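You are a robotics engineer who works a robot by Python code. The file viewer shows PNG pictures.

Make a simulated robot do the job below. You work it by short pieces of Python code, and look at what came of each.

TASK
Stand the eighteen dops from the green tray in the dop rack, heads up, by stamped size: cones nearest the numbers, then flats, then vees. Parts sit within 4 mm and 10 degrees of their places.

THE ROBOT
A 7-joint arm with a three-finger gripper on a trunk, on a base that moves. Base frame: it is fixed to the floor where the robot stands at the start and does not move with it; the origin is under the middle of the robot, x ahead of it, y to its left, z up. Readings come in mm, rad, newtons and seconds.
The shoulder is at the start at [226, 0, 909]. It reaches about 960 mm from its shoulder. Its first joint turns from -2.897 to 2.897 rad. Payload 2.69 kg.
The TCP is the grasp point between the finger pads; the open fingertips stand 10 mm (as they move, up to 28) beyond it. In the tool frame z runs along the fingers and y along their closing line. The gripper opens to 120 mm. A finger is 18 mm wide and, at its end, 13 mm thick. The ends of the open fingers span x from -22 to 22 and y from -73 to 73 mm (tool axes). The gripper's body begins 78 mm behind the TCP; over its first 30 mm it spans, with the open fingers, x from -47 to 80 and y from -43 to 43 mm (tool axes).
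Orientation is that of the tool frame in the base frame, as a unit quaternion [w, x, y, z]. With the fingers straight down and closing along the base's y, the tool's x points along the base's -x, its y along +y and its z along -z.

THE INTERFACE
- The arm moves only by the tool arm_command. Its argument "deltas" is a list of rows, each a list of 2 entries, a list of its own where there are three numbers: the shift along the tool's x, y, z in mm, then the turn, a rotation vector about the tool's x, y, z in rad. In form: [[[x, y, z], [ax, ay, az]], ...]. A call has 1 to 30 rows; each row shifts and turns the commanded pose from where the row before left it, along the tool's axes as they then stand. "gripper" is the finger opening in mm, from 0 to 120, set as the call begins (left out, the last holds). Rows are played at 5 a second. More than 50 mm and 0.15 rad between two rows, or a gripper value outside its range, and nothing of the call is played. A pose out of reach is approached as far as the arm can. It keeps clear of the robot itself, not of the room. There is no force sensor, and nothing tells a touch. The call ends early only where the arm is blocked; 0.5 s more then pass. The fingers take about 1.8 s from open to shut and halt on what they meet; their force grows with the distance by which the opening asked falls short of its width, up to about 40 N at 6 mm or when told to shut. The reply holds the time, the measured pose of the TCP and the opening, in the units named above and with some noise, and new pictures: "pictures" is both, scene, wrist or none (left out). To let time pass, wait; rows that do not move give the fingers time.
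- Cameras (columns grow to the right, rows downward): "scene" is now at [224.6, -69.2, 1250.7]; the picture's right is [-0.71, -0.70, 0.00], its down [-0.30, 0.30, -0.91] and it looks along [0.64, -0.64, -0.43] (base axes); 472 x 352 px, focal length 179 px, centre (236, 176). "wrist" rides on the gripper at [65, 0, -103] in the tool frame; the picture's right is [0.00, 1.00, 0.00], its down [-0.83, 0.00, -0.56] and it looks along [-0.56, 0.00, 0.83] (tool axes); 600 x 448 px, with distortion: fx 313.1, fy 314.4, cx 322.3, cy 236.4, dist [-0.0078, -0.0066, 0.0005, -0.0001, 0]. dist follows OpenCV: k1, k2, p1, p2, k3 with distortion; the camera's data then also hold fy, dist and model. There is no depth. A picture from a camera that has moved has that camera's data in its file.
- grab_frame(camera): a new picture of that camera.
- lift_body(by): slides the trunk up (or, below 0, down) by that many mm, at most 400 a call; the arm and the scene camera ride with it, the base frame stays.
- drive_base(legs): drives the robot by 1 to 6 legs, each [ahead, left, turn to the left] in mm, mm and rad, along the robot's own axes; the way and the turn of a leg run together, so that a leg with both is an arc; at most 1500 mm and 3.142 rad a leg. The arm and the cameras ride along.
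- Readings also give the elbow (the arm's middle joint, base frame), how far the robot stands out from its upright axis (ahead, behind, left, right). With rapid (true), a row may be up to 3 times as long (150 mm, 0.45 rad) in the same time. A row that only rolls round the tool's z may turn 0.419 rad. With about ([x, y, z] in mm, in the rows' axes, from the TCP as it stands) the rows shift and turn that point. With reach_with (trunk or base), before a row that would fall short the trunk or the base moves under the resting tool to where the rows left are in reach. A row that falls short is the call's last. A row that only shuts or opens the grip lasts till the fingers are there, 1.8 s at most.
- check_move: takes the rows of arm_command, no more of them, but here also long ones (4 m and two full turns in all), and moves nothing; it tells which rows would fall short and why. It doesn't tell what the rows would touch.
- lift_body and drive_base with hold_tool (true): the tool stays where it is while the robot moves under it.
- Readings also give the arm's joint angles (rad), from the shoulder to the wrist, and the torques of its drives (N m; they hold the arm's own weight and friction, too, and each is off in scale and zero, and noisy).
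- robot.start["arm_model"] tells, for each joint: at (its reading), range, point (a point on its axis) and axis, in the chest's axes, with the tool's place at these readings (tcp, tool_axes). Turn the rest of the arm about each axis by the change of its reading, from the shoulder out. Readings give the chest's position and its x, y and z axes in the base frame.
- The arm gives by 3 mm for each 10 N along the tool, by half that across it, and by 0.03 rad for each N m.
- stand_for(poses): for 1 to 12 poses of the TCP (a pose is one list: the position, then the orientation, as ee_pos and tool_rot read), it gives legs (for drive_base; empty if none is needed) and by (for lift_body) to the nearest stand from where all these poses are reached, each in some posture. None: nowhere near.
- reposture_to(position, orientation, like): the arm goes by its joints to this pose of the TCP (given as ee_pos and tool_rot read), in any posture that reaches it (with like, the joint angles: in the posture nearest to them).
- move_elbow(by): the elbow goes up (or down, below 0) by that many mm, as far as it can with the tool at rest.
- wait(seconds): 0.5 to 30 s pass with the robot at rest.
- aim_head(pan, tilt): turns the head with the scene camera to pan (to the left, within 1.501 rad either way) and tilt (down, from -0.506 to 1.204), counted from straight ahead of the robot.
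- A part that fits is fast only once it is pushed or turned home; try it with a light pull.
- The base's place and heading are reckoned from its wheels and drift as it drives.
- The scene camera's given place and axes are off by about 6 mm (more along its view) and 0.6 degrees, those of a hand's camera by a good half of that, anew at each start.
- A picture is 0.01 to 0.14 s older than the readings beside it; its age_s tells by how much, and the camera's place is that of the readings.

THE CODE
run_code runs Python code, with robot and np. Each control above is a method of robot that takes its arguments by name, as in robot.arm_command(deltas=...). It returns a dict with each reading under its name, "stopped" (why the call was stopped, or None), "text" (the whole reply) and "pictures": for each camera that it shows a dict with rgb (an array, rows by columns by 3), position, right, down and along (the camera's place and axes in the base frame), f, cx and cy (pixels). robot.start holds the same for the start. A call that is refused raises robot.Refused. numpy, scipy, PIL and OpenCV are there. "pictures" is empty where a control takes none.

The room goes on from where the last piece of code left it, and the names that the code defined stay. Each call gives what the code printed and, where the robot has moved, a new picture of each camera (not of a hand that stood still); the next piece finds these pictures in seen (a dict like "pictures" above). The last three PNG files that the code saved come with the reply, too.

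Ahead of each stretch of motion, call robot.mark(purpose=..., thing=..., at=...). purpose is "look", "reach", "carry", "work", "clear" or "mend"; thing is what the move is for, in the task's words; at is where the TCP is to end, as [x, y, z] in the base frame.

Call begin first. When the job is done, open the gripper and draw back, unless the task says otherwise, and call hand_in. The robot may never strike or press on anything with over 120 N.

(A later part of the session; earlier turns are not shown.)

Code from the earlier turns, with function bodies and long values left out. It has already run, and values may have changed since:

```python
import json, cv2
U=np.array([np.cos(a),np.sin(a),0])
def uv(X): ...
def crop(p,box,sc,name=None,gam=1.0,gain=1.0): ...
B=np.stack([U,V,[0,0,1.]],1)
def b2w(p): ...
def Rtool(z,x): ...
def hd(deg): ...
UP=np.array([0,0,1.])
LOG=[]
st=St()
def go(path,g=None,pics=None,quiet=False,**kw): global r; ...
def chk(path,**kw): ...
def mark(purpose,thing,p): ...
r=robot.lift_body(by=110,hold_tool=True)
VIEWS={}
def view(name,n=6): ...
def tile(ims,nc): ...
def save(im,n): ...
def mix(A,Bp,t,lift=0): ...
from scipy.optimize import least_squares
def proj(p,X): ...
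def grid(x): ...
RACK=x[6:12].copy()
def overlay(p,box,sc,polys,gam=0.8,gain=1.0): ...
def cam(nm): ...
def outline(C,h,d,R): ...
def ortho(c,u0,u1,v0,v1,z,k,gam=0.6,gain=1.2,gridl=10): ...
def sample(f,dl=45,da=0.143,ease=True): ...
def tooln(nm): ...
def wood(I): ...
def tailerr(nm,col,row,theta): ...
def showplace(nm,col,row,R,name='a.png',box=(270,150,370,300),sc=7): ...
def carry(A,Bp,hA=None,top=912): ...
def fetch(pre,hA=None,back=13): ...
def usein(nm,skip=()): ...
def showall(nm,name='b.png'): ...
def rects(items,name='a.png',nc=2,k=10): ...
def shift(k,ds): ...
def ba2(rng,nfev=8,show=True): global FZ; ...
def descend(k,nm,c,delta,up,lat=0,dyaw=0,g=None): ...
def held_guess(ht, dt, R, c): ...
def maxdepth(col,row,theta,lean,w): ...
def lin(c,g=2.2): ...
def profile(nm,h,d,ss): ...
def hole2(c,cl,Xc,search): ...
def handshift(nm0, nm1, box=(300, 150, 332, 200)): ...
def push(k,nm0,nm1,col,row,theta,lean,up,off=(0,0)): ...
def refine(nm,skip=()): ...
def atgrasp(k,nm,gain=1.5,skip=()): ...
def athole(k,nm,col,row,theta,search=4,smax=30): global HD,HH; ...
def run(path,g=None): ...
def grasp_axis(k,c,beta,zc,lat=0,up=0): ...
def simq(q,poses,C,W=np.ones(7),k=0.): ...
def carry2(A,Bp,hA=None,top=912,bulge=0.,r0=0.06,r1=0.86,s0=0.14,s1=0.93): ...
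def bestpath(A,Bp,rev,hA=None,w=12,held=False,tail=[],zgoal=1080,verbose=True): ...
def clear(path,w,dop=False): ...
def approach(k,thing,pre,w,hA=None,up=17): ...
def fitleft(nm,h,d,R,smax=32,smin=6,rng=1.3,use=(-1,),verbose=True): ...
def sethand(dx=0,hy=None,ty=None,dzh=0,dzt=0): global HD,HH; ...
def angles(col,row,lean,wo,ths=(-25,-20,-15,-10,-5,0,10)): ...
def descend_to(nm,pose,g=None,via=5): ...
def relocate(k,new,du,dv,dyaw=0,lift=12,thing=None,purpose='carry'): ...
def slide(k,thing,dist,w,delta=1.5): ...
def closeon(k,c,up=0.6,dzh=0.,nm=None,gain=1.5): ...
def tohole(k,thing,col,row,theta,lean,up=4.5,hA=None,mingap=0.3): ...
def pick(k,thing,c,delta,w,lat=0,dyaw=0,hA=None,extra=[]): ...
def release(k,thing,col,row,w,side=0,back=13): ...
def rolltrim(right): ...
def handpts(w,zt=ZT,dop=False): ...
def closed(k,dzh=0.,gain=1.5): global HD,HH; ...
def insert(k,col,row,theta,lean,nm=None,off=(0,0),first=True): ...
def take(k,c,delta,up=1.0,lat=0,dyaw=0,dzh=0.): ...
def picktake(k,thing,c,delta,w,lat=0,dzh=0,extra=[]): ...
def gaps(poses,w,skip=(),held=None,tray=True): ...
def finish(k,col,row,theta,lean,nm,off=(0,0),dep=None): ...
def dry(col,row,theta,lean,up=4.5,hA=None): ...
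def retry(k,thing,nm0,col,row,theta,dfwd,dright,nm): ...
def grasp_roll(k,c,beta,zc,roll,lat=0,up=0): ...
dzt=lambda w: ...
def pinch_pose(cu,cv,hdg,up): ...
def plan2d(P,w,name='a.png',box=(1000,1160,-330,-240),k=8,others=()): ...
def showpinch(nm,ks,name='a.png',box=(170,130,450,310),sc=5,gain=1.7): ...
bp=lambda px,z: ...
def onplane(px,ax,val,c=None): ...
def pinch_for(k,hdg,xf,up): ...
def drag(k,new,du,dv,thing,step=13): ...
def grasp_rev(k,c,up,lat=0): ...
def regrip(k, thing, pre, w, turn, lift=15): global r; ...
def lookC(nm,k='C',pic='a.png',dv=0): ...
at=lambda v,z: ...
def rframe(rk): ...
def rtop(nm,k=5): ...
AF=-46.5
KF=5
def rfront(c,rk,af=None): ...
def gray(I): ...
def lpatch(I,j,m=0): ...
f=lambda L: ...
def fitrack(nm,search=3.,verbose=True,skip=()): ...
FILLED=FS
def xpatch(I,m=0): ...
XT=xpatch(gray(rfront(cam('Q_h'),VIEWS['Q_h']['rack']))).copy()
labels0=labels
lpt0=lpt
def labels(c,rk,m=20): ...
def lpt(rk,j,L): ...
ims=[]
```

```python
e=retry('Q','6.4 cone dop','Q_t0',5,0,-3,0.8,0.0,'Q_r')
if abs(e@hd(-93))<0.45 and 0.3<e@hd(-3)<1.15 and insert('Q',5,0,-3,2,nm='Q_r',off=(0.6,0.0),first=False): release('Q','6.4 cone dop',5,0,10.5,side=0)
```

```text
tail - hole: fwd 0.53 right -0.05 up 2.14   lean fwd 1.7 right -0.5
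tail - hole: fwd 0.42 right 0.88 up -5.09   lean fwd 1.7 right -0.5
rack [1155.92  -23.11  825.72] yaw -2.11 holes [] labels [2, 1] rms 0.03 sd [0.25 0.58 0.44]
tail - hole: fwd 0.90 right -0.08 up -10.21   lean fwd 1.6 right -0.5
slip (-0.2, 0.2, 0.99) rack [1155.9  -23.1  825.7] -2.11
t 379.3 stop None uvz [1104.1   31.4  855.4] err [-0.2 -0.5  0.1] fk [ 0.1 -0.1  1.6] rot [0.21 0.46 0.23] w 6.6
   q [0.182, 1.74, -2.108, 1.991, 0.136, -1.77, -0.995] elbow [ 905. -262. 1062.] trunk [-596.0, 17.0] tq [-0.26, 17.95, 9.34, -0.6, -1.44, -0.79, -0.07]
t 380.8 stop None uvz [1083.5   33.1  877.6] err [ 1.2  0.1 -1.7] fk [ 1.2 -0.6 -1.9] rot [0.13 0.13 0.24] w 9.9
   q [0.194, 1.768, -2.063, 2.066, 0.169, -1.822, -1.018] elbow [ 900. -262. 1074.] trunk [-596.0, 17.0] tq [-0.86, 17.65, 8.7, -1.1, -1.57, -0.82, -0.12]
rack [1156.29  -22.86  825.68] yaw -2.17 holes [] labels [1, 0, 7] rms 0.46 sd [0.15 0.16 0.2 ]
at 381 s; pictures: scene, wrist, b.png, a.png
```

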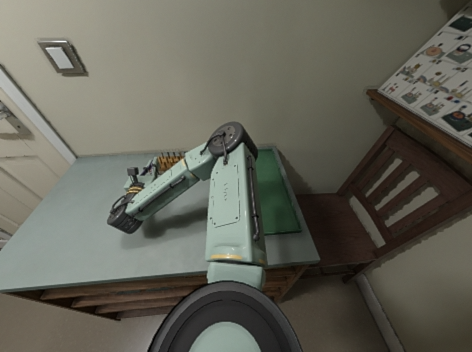

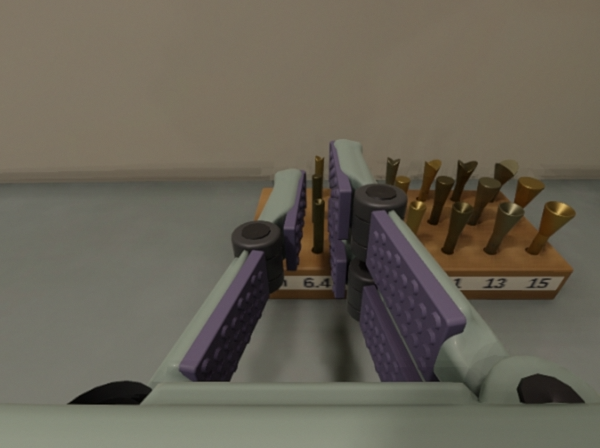

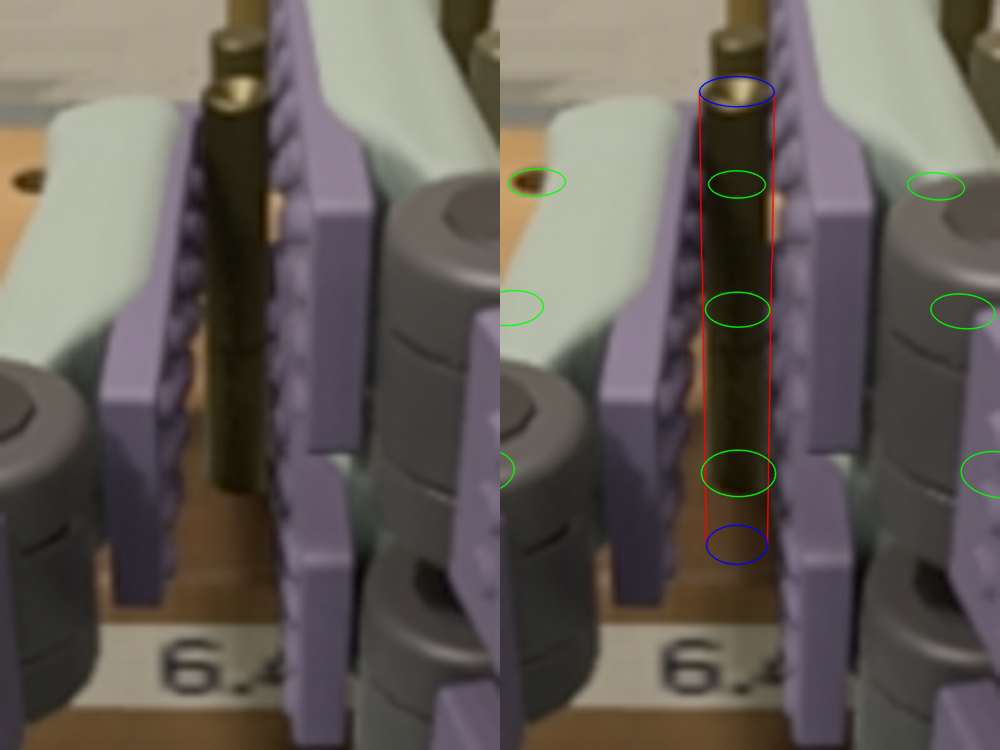

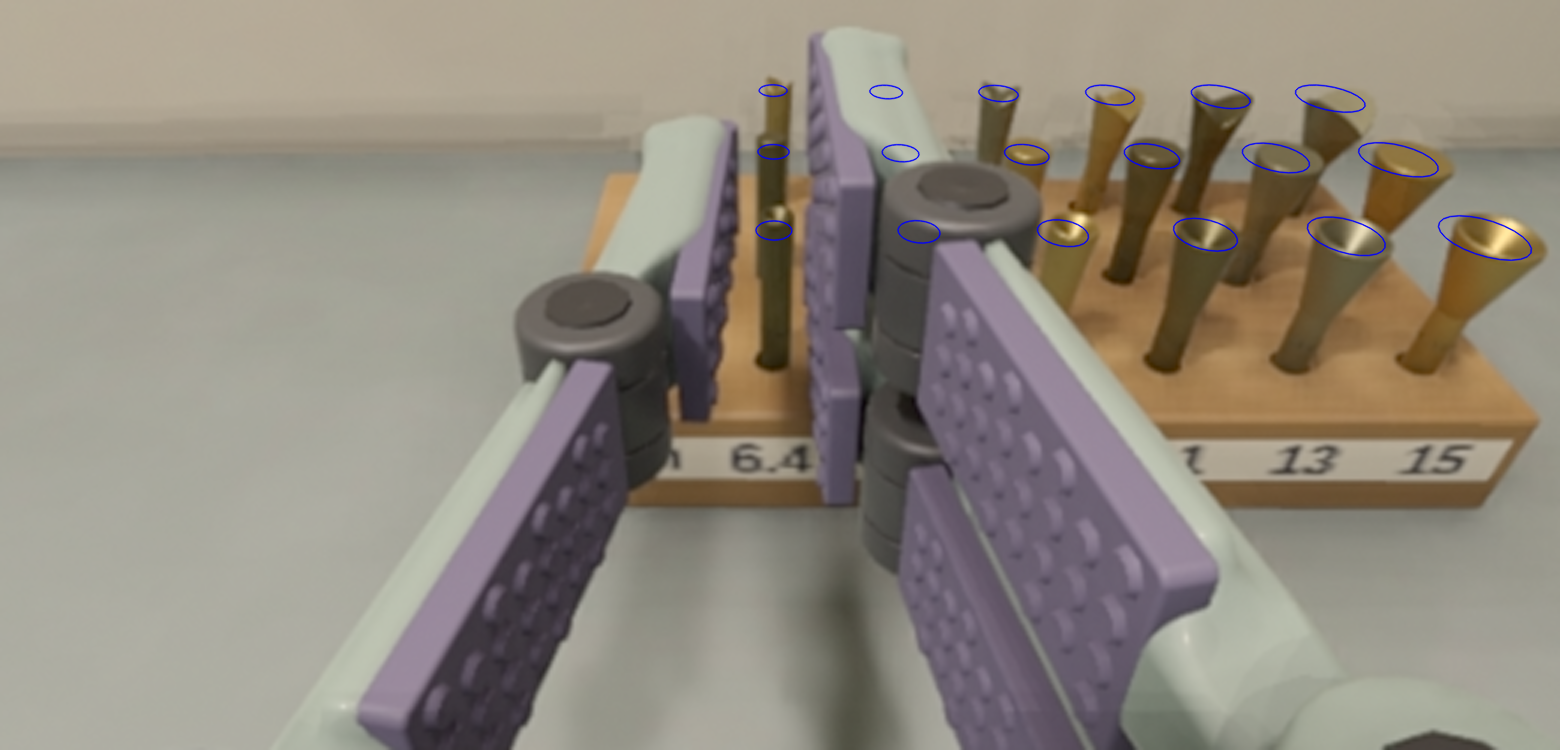

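```python
for i,(p,R,rr) in enumerate(LOG[:6]):
    X=(np.vstack([handpts(120,zt=10),[[x,y,z] for x in(-22,22) for y in(-73,73) for z in(10,-30)]])@R.T+p)@B
    print(i,'t',rr.get('time',rr.get('t')),'uvz',uv(p)[0].round(0),'z',(R[:,2]@B).round(2),'x',(R[:,0]@B).round(2),'lowest',X[:,2].min().round(0),'stopped',rr['stopped'])
for n in('v0','v1','v2','v3'):print(n,VIEWS[n]['r'].get('time'),uv(tooln(n)[0])[0].round(0),VIEWS[n]['r']['width'])
print(list(LOG[0][2].keys()))
ims=[ortho(cam(n),1040,1260,-330,120,825.5,1.8,gain=1.1,gridl=50) for n in('v0','v1','v2')]
save(np.vstack(ims),'a.png')
```

```text
0 t 8.0 uvz [1035. -135.  858.] z [ 0.21 -0.   -0.98] x [-0.98  0.   -0.21] lowest 843.0 stopped None
1 t 9.8 uvz [1102. -330.  848.] z [-0.21  0.   -0.98] x [-0.98  0.    0.21] lowest 833.0 stopped None
2 t 12.6 uvz [ 925. -383.  851.] z [ 0.   -0.21 -0.98] x [-0.   -0.98  0.21] lowest 836.0 stopped None
3 t 18.3 uvz [1101. -324.  849.] z [-0.01 -0.02 -1.  ] x [ 0.42  0.91 -0.03] lowest 839.0 stopped None
4 t 19.0 uvz [1101. -323.  831.] z [-0.01 -0.02 -1.  ] x [ 0.42  0.91 -0.03] lowest 821.0 stopped None
5 t 19.7 uvz [1101. -323.  830.] z [-0.01 -0.02 -1.  ] x [ 0.42  0.91 -0.03] lowest 819.0 stopped None
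v0 None [ 971. -166. 1025.] 120.1
v1 None [1032. -133.  860.] 120.1
v2 None [1102. -330.  847.] 120.1
v3 None [ 925. -382.  851.] 120.1
['stopped', 'text', 't', 'ee_pos', 'tool_rot', 'width', 'joint angles', 'joint torques', 'elbow', "joints allow a turn about the tool's z of", 'trunk travel left (down, up)', 'robot x, y, heading', 'stands out', 'chest position', 'chest axes', 'head pan, tilt']
at 381 s; pictures: a.png
```

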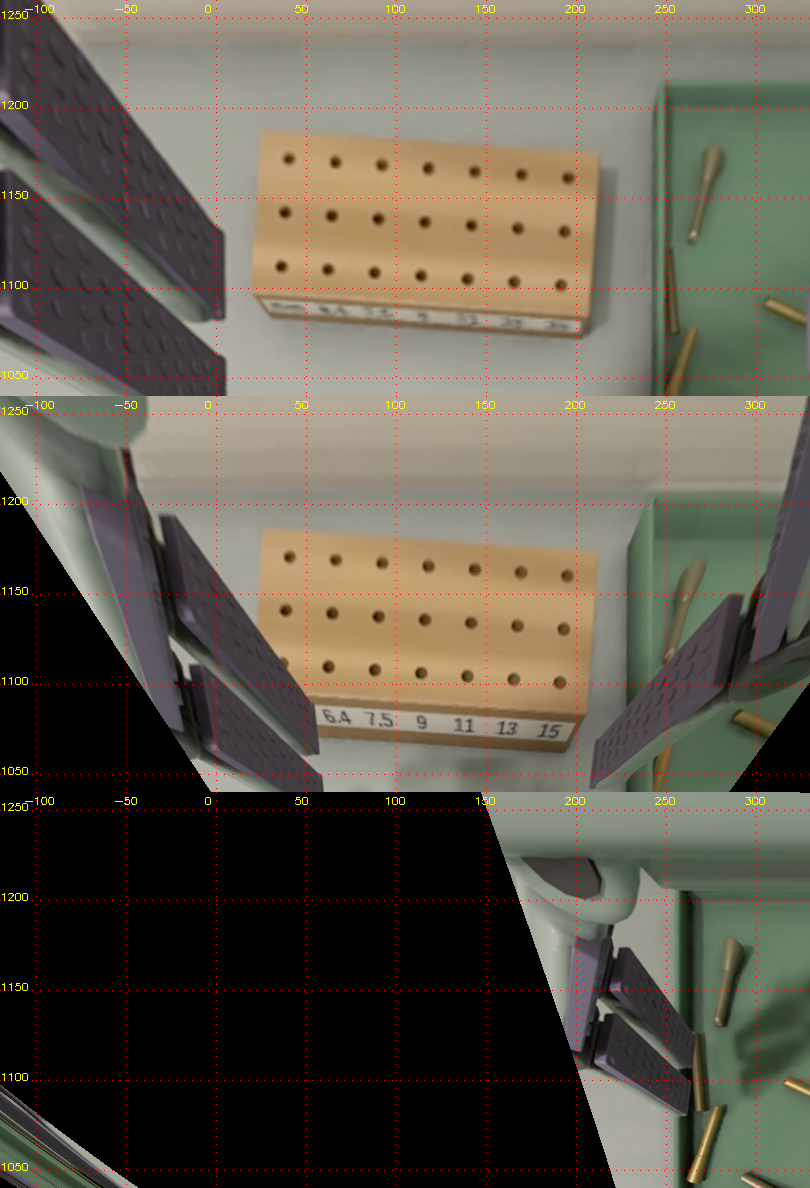

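```python
A=(st.p,st.R);pt_=np.radians(16);zd=hd(2)*np.cos(pt_)-UP*np.sin(pt_);Pf=(b2w([1040,-16,940]),Rtool(zd,UP))
f=lambda t:(A[0]+(Pf[0]-A[0])*np.array([1,1,1])*t+UP*12*np.sin(np.pi*t)-U*8*np.sin(np.pi*t),mix(A,Pf,t)[1]);path=sample(f,dl=30)
print(gaps([A]+path,110,tray=False));chk(path)
if min(list(gaps([A]+path,110,tray=False).values())+[99])>3:
    mark('clear','dop rack',Pf[0]);go(path,g=110);view('end',12);fitrack('end',3)
    c=cam('end');pl=[]
    for kk,R in FILLED.items():pl+=outline(c['position'],grid(RACK)[kk]+UP*30,UP,R)[2:3]
    q=proj(c,grid(RACK)[10]+UP*10)[0].astype(int);bx=(q[0]-140,q[1]-75,q[0]+140,q[1]+95)
    crop(c,bx,6,'a.png',0.7,1.3);save(overlay(c,bx,6,pl,0.7,1.3),'b.png')
```

```text
{}
5 rows: every row is in reach
t 382.3 stop None uvz [1040.6  -17.3  938.6] err [ 0.6 -1.3 -1.4] fk [1.4 0.3 0.1] rot [-0.05  0.31 -0.02] w 110.6
   q [0.487, 1.927, -1.782, 2.358, 0.454, -1.66, -1.129] elbow [ 863. -357. 1139.] trunk [-596.0, 17.0] tq [-0.52, 13.78, 8.66, -0.92, -1.58, -0.66, -0.07]
rack [1157.22  -22.86  826.09] yaw -2.11 holes [6, 13, 20] labels [6] rms 0.54 sd [0.55 0.16 0.59]
at 382 s; pictures: scene, wrist, a.png, b.png
```

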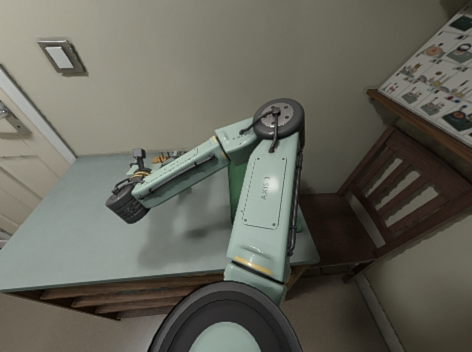

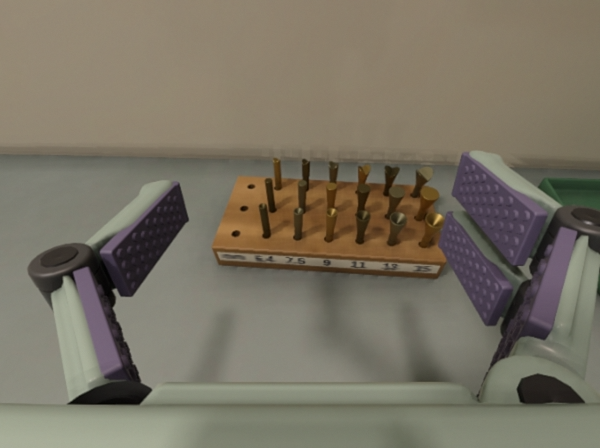

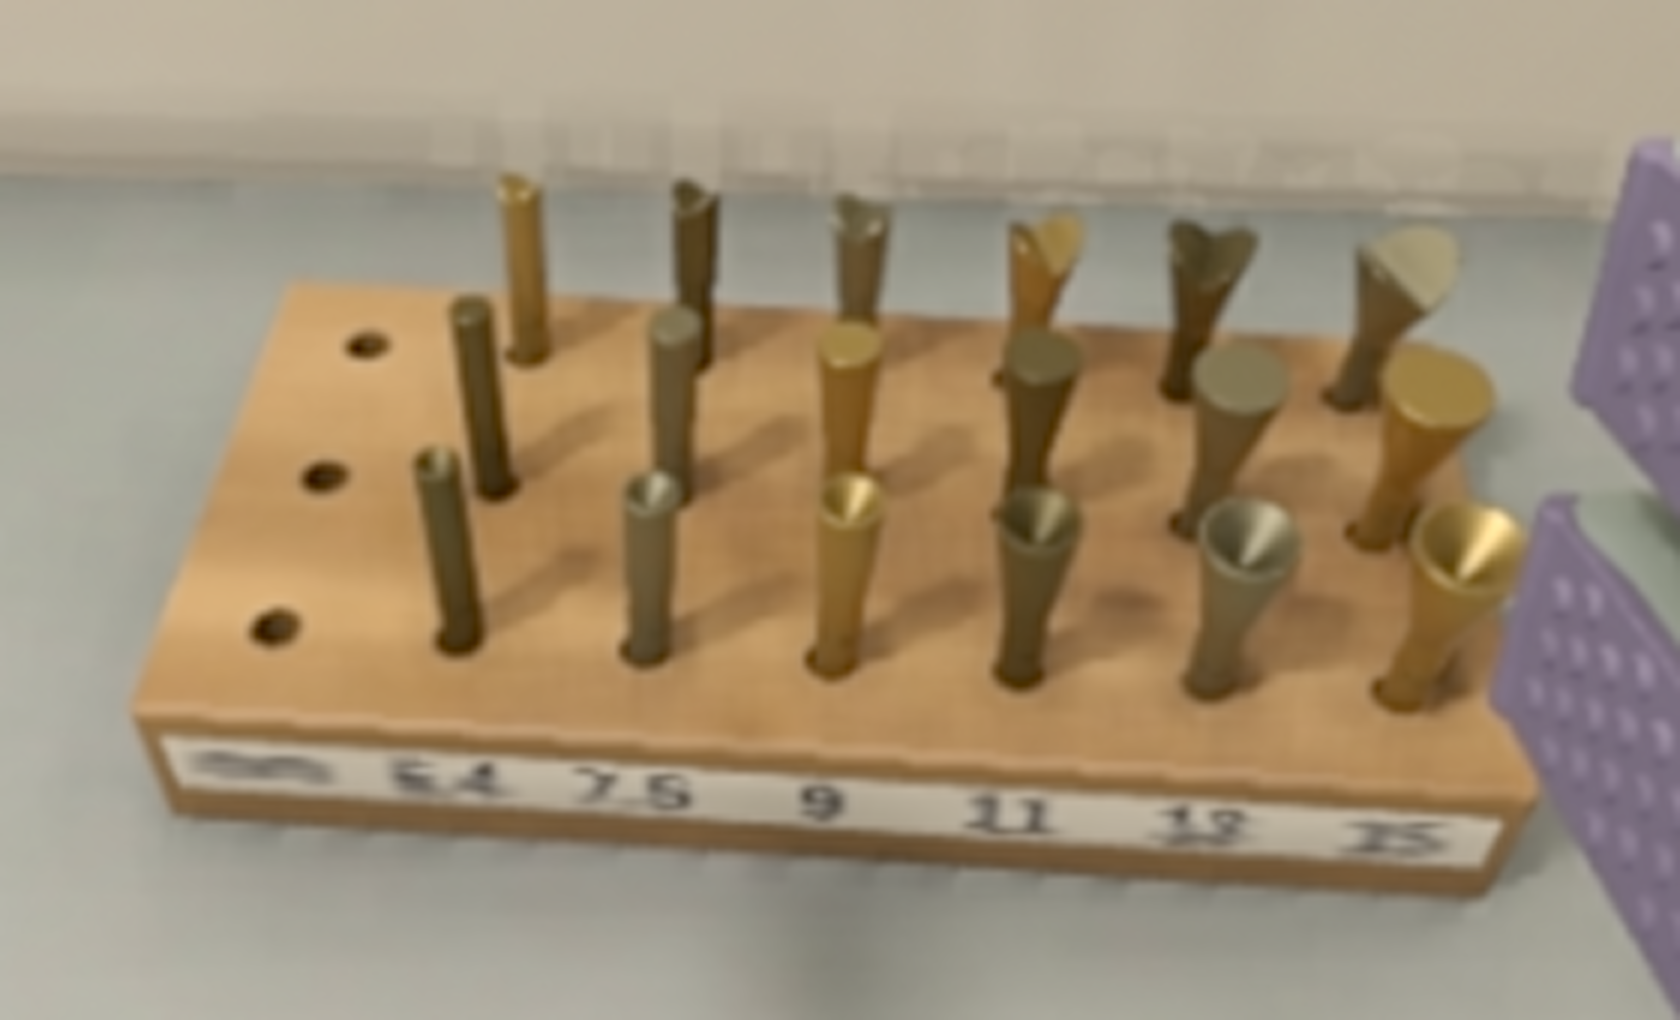

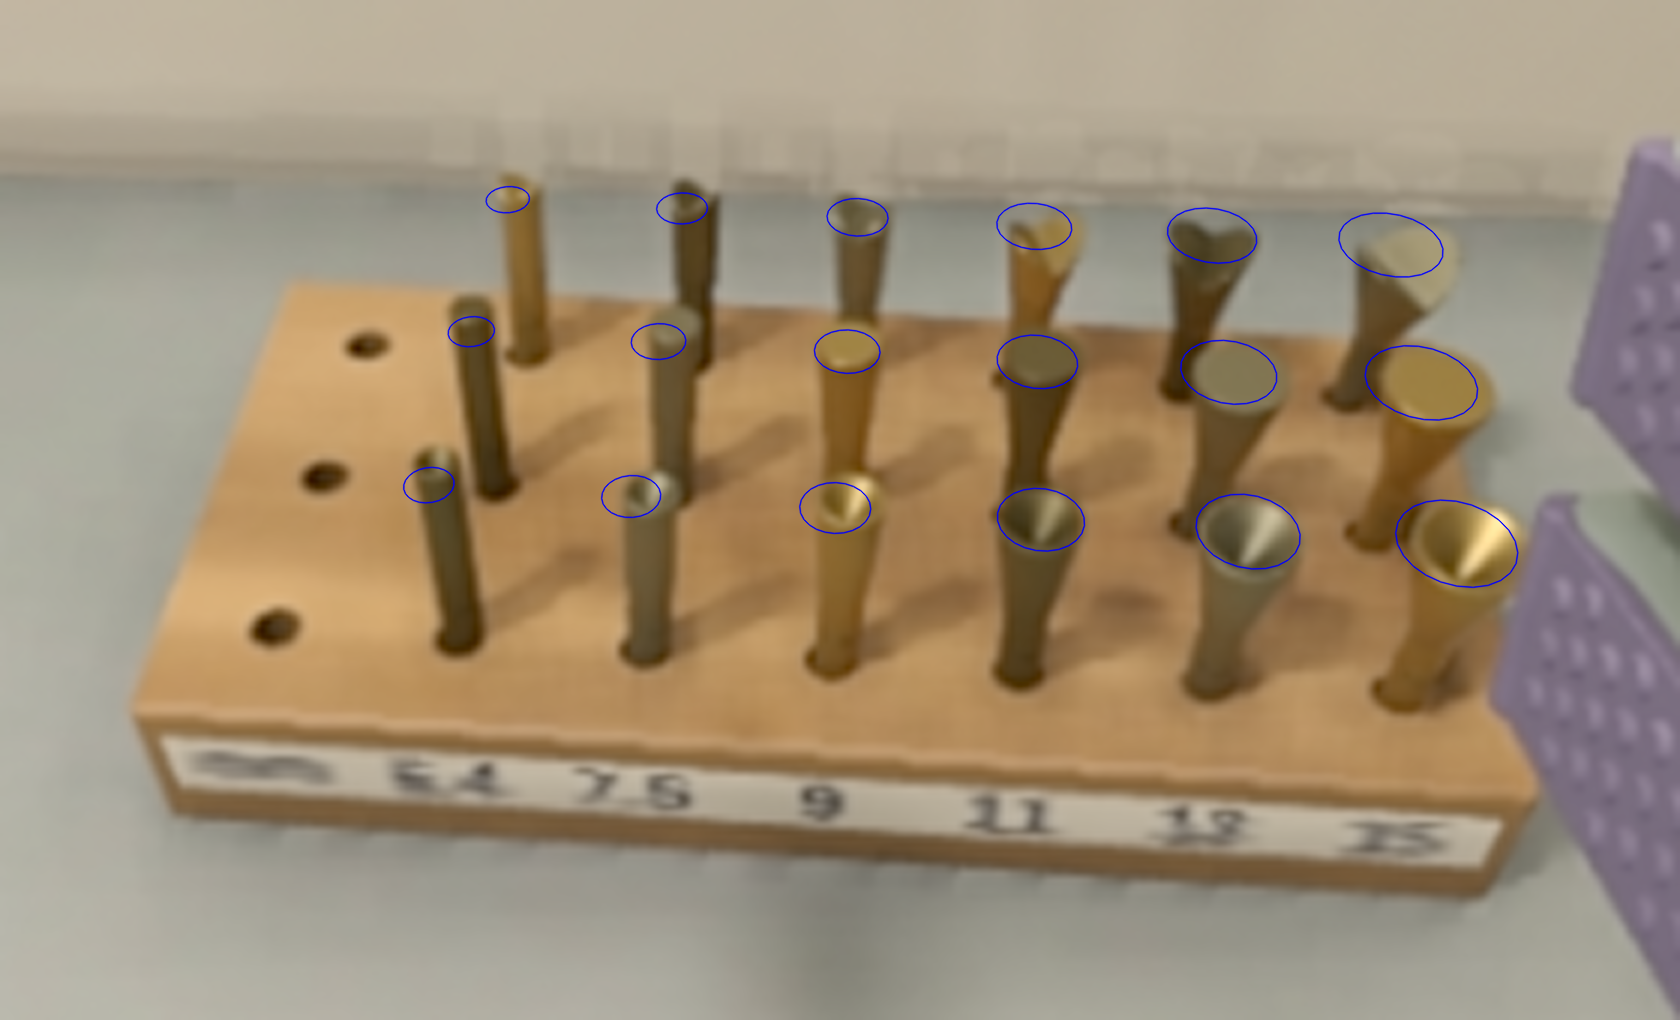

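```python
q=proj(cam('end'),grid(RACK)[10]+UP*10)[0].astype(int);E=lambda x,y:np.array([q[0]-140+(x+0.5)/6-0.5,q[1]-75+(y+0.5)/6-0.5]);O3=lambda x,y:np.array([60+(x+0.5)/3-0.5,130+(y+0.5)/3-0.5])
M_={'6.4 cone':(5,[('end',E(437,465)),('Q_o',O3(777,216))]),'6.4 flat':(12,[('end',E(471,312)),('Q_o',O3(771,141)),('C2_o',O3(782,224))]),'7.5 cone':(4,[('end',E(652,494)),('I_o',O3(788,224))]),
    '7.5 flat':(11,[('end',E(676,328)),('I_o',O3(784,137)),('H_o',O3(775,213))]),'9 cone':(3,[('end',E(852,500)),('Q_o',O3(1075,226)),('D4_o',O3(786,211))]),'13 cone':(1,[('end',E(1251,540)),('Q_o',O3(1350,238)),('I_o',O3(1207,226))]),'15 flat':(7,[('end',E(1438,388)),('Q_o',O3(1413,162)),('I_o',O3(1290,148))])}
for n,(k,ob) in M_.items():
    def f(x):
        o=[]
        for v,px in ob:
            rk=VIEWS[v]['rack'];_,ea,eb=rframe(rk);o.append(proj(cam(v),grid(rk)[k]+ea*x[0]+eb*x[1]+UP*x[2])[0]-px)
        return np.concatenate(o)
    so=least_squares(f,[0,0,30.]);x=so.x;print(n,'head back %.1f left %.1f height %.1f  lean <= %.1f deg  rms px %.2f'%(*x,np.degrees(np.hypot(*x[:2])/40),np.sqrt(np.mean(so.fun**2))))
print('rack label vs dop columns ok; opening',r['width'])
save(np.hstack([crop(VIEWS['Q_o'],(295,145,345,265),8,None,0.6,1.8),crop(VIEWS['Q_o'],(400,145,580,265),8,None,0.6,1.6)]),'a.png')
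```

```text
6.4 cone head back 2.4 left -0.7 height 31.3  lean <= 3.6 deg  rms px 0.14
6.4 flat head back 2.8 left 0.3 height 31.0  lean <= 4.0 deg  rms px 0.17
7.5 cone head back 0.6 left -2.3 height 30.2  lean <= 3.4 deg  rms px 0.32
7.5 flat head back 1.5 left -1.9 height 31.4  lean <= 3.5 deg  rms px 0.40
9 cone head back -0.6 left -1.7 height 31.8  lean <= 2.5 deg  rms px 0.40
13 cone head back -1.4 left -0.0 height 30.2  lean <= 2.1 deg  rms px 0.25
15 flat head back -1.8 left -2.2 height 30.2  lean <= 4.1 deg  rms px 0.27
rack label vs dop columns ok; opening 110.6
at 382 s; pictures: a.png
```

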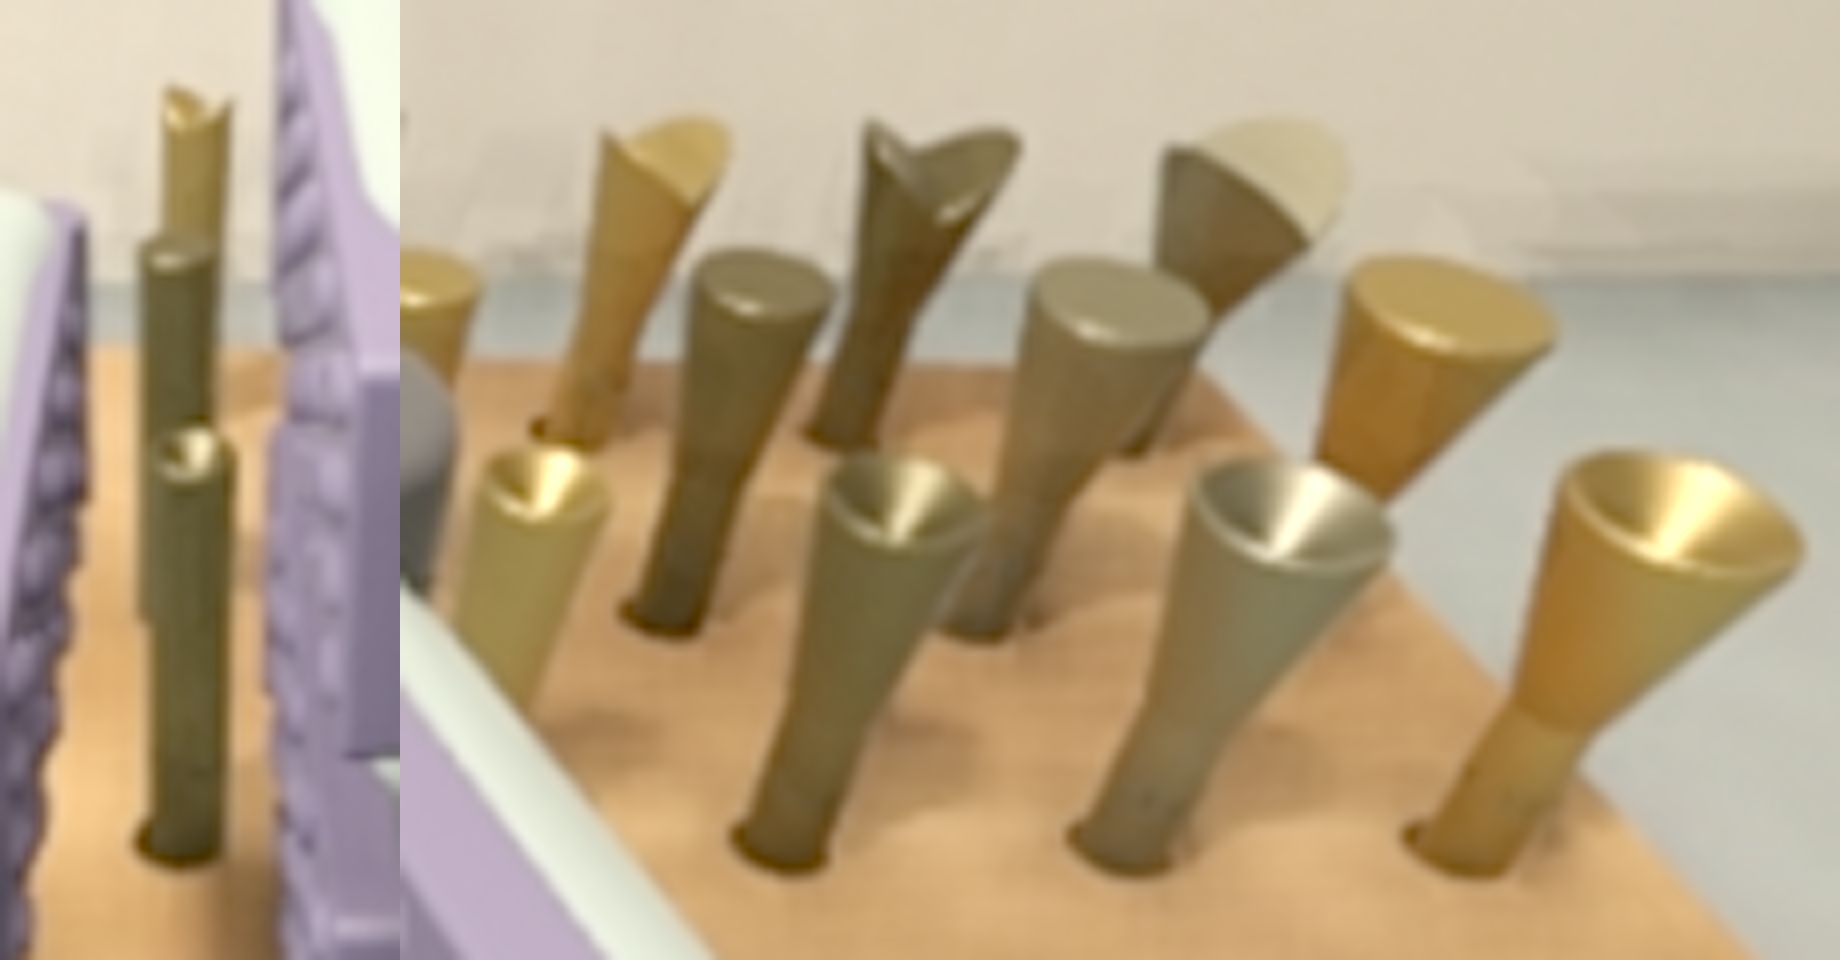

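Request:
hand_in()

```text
Handed in.
```

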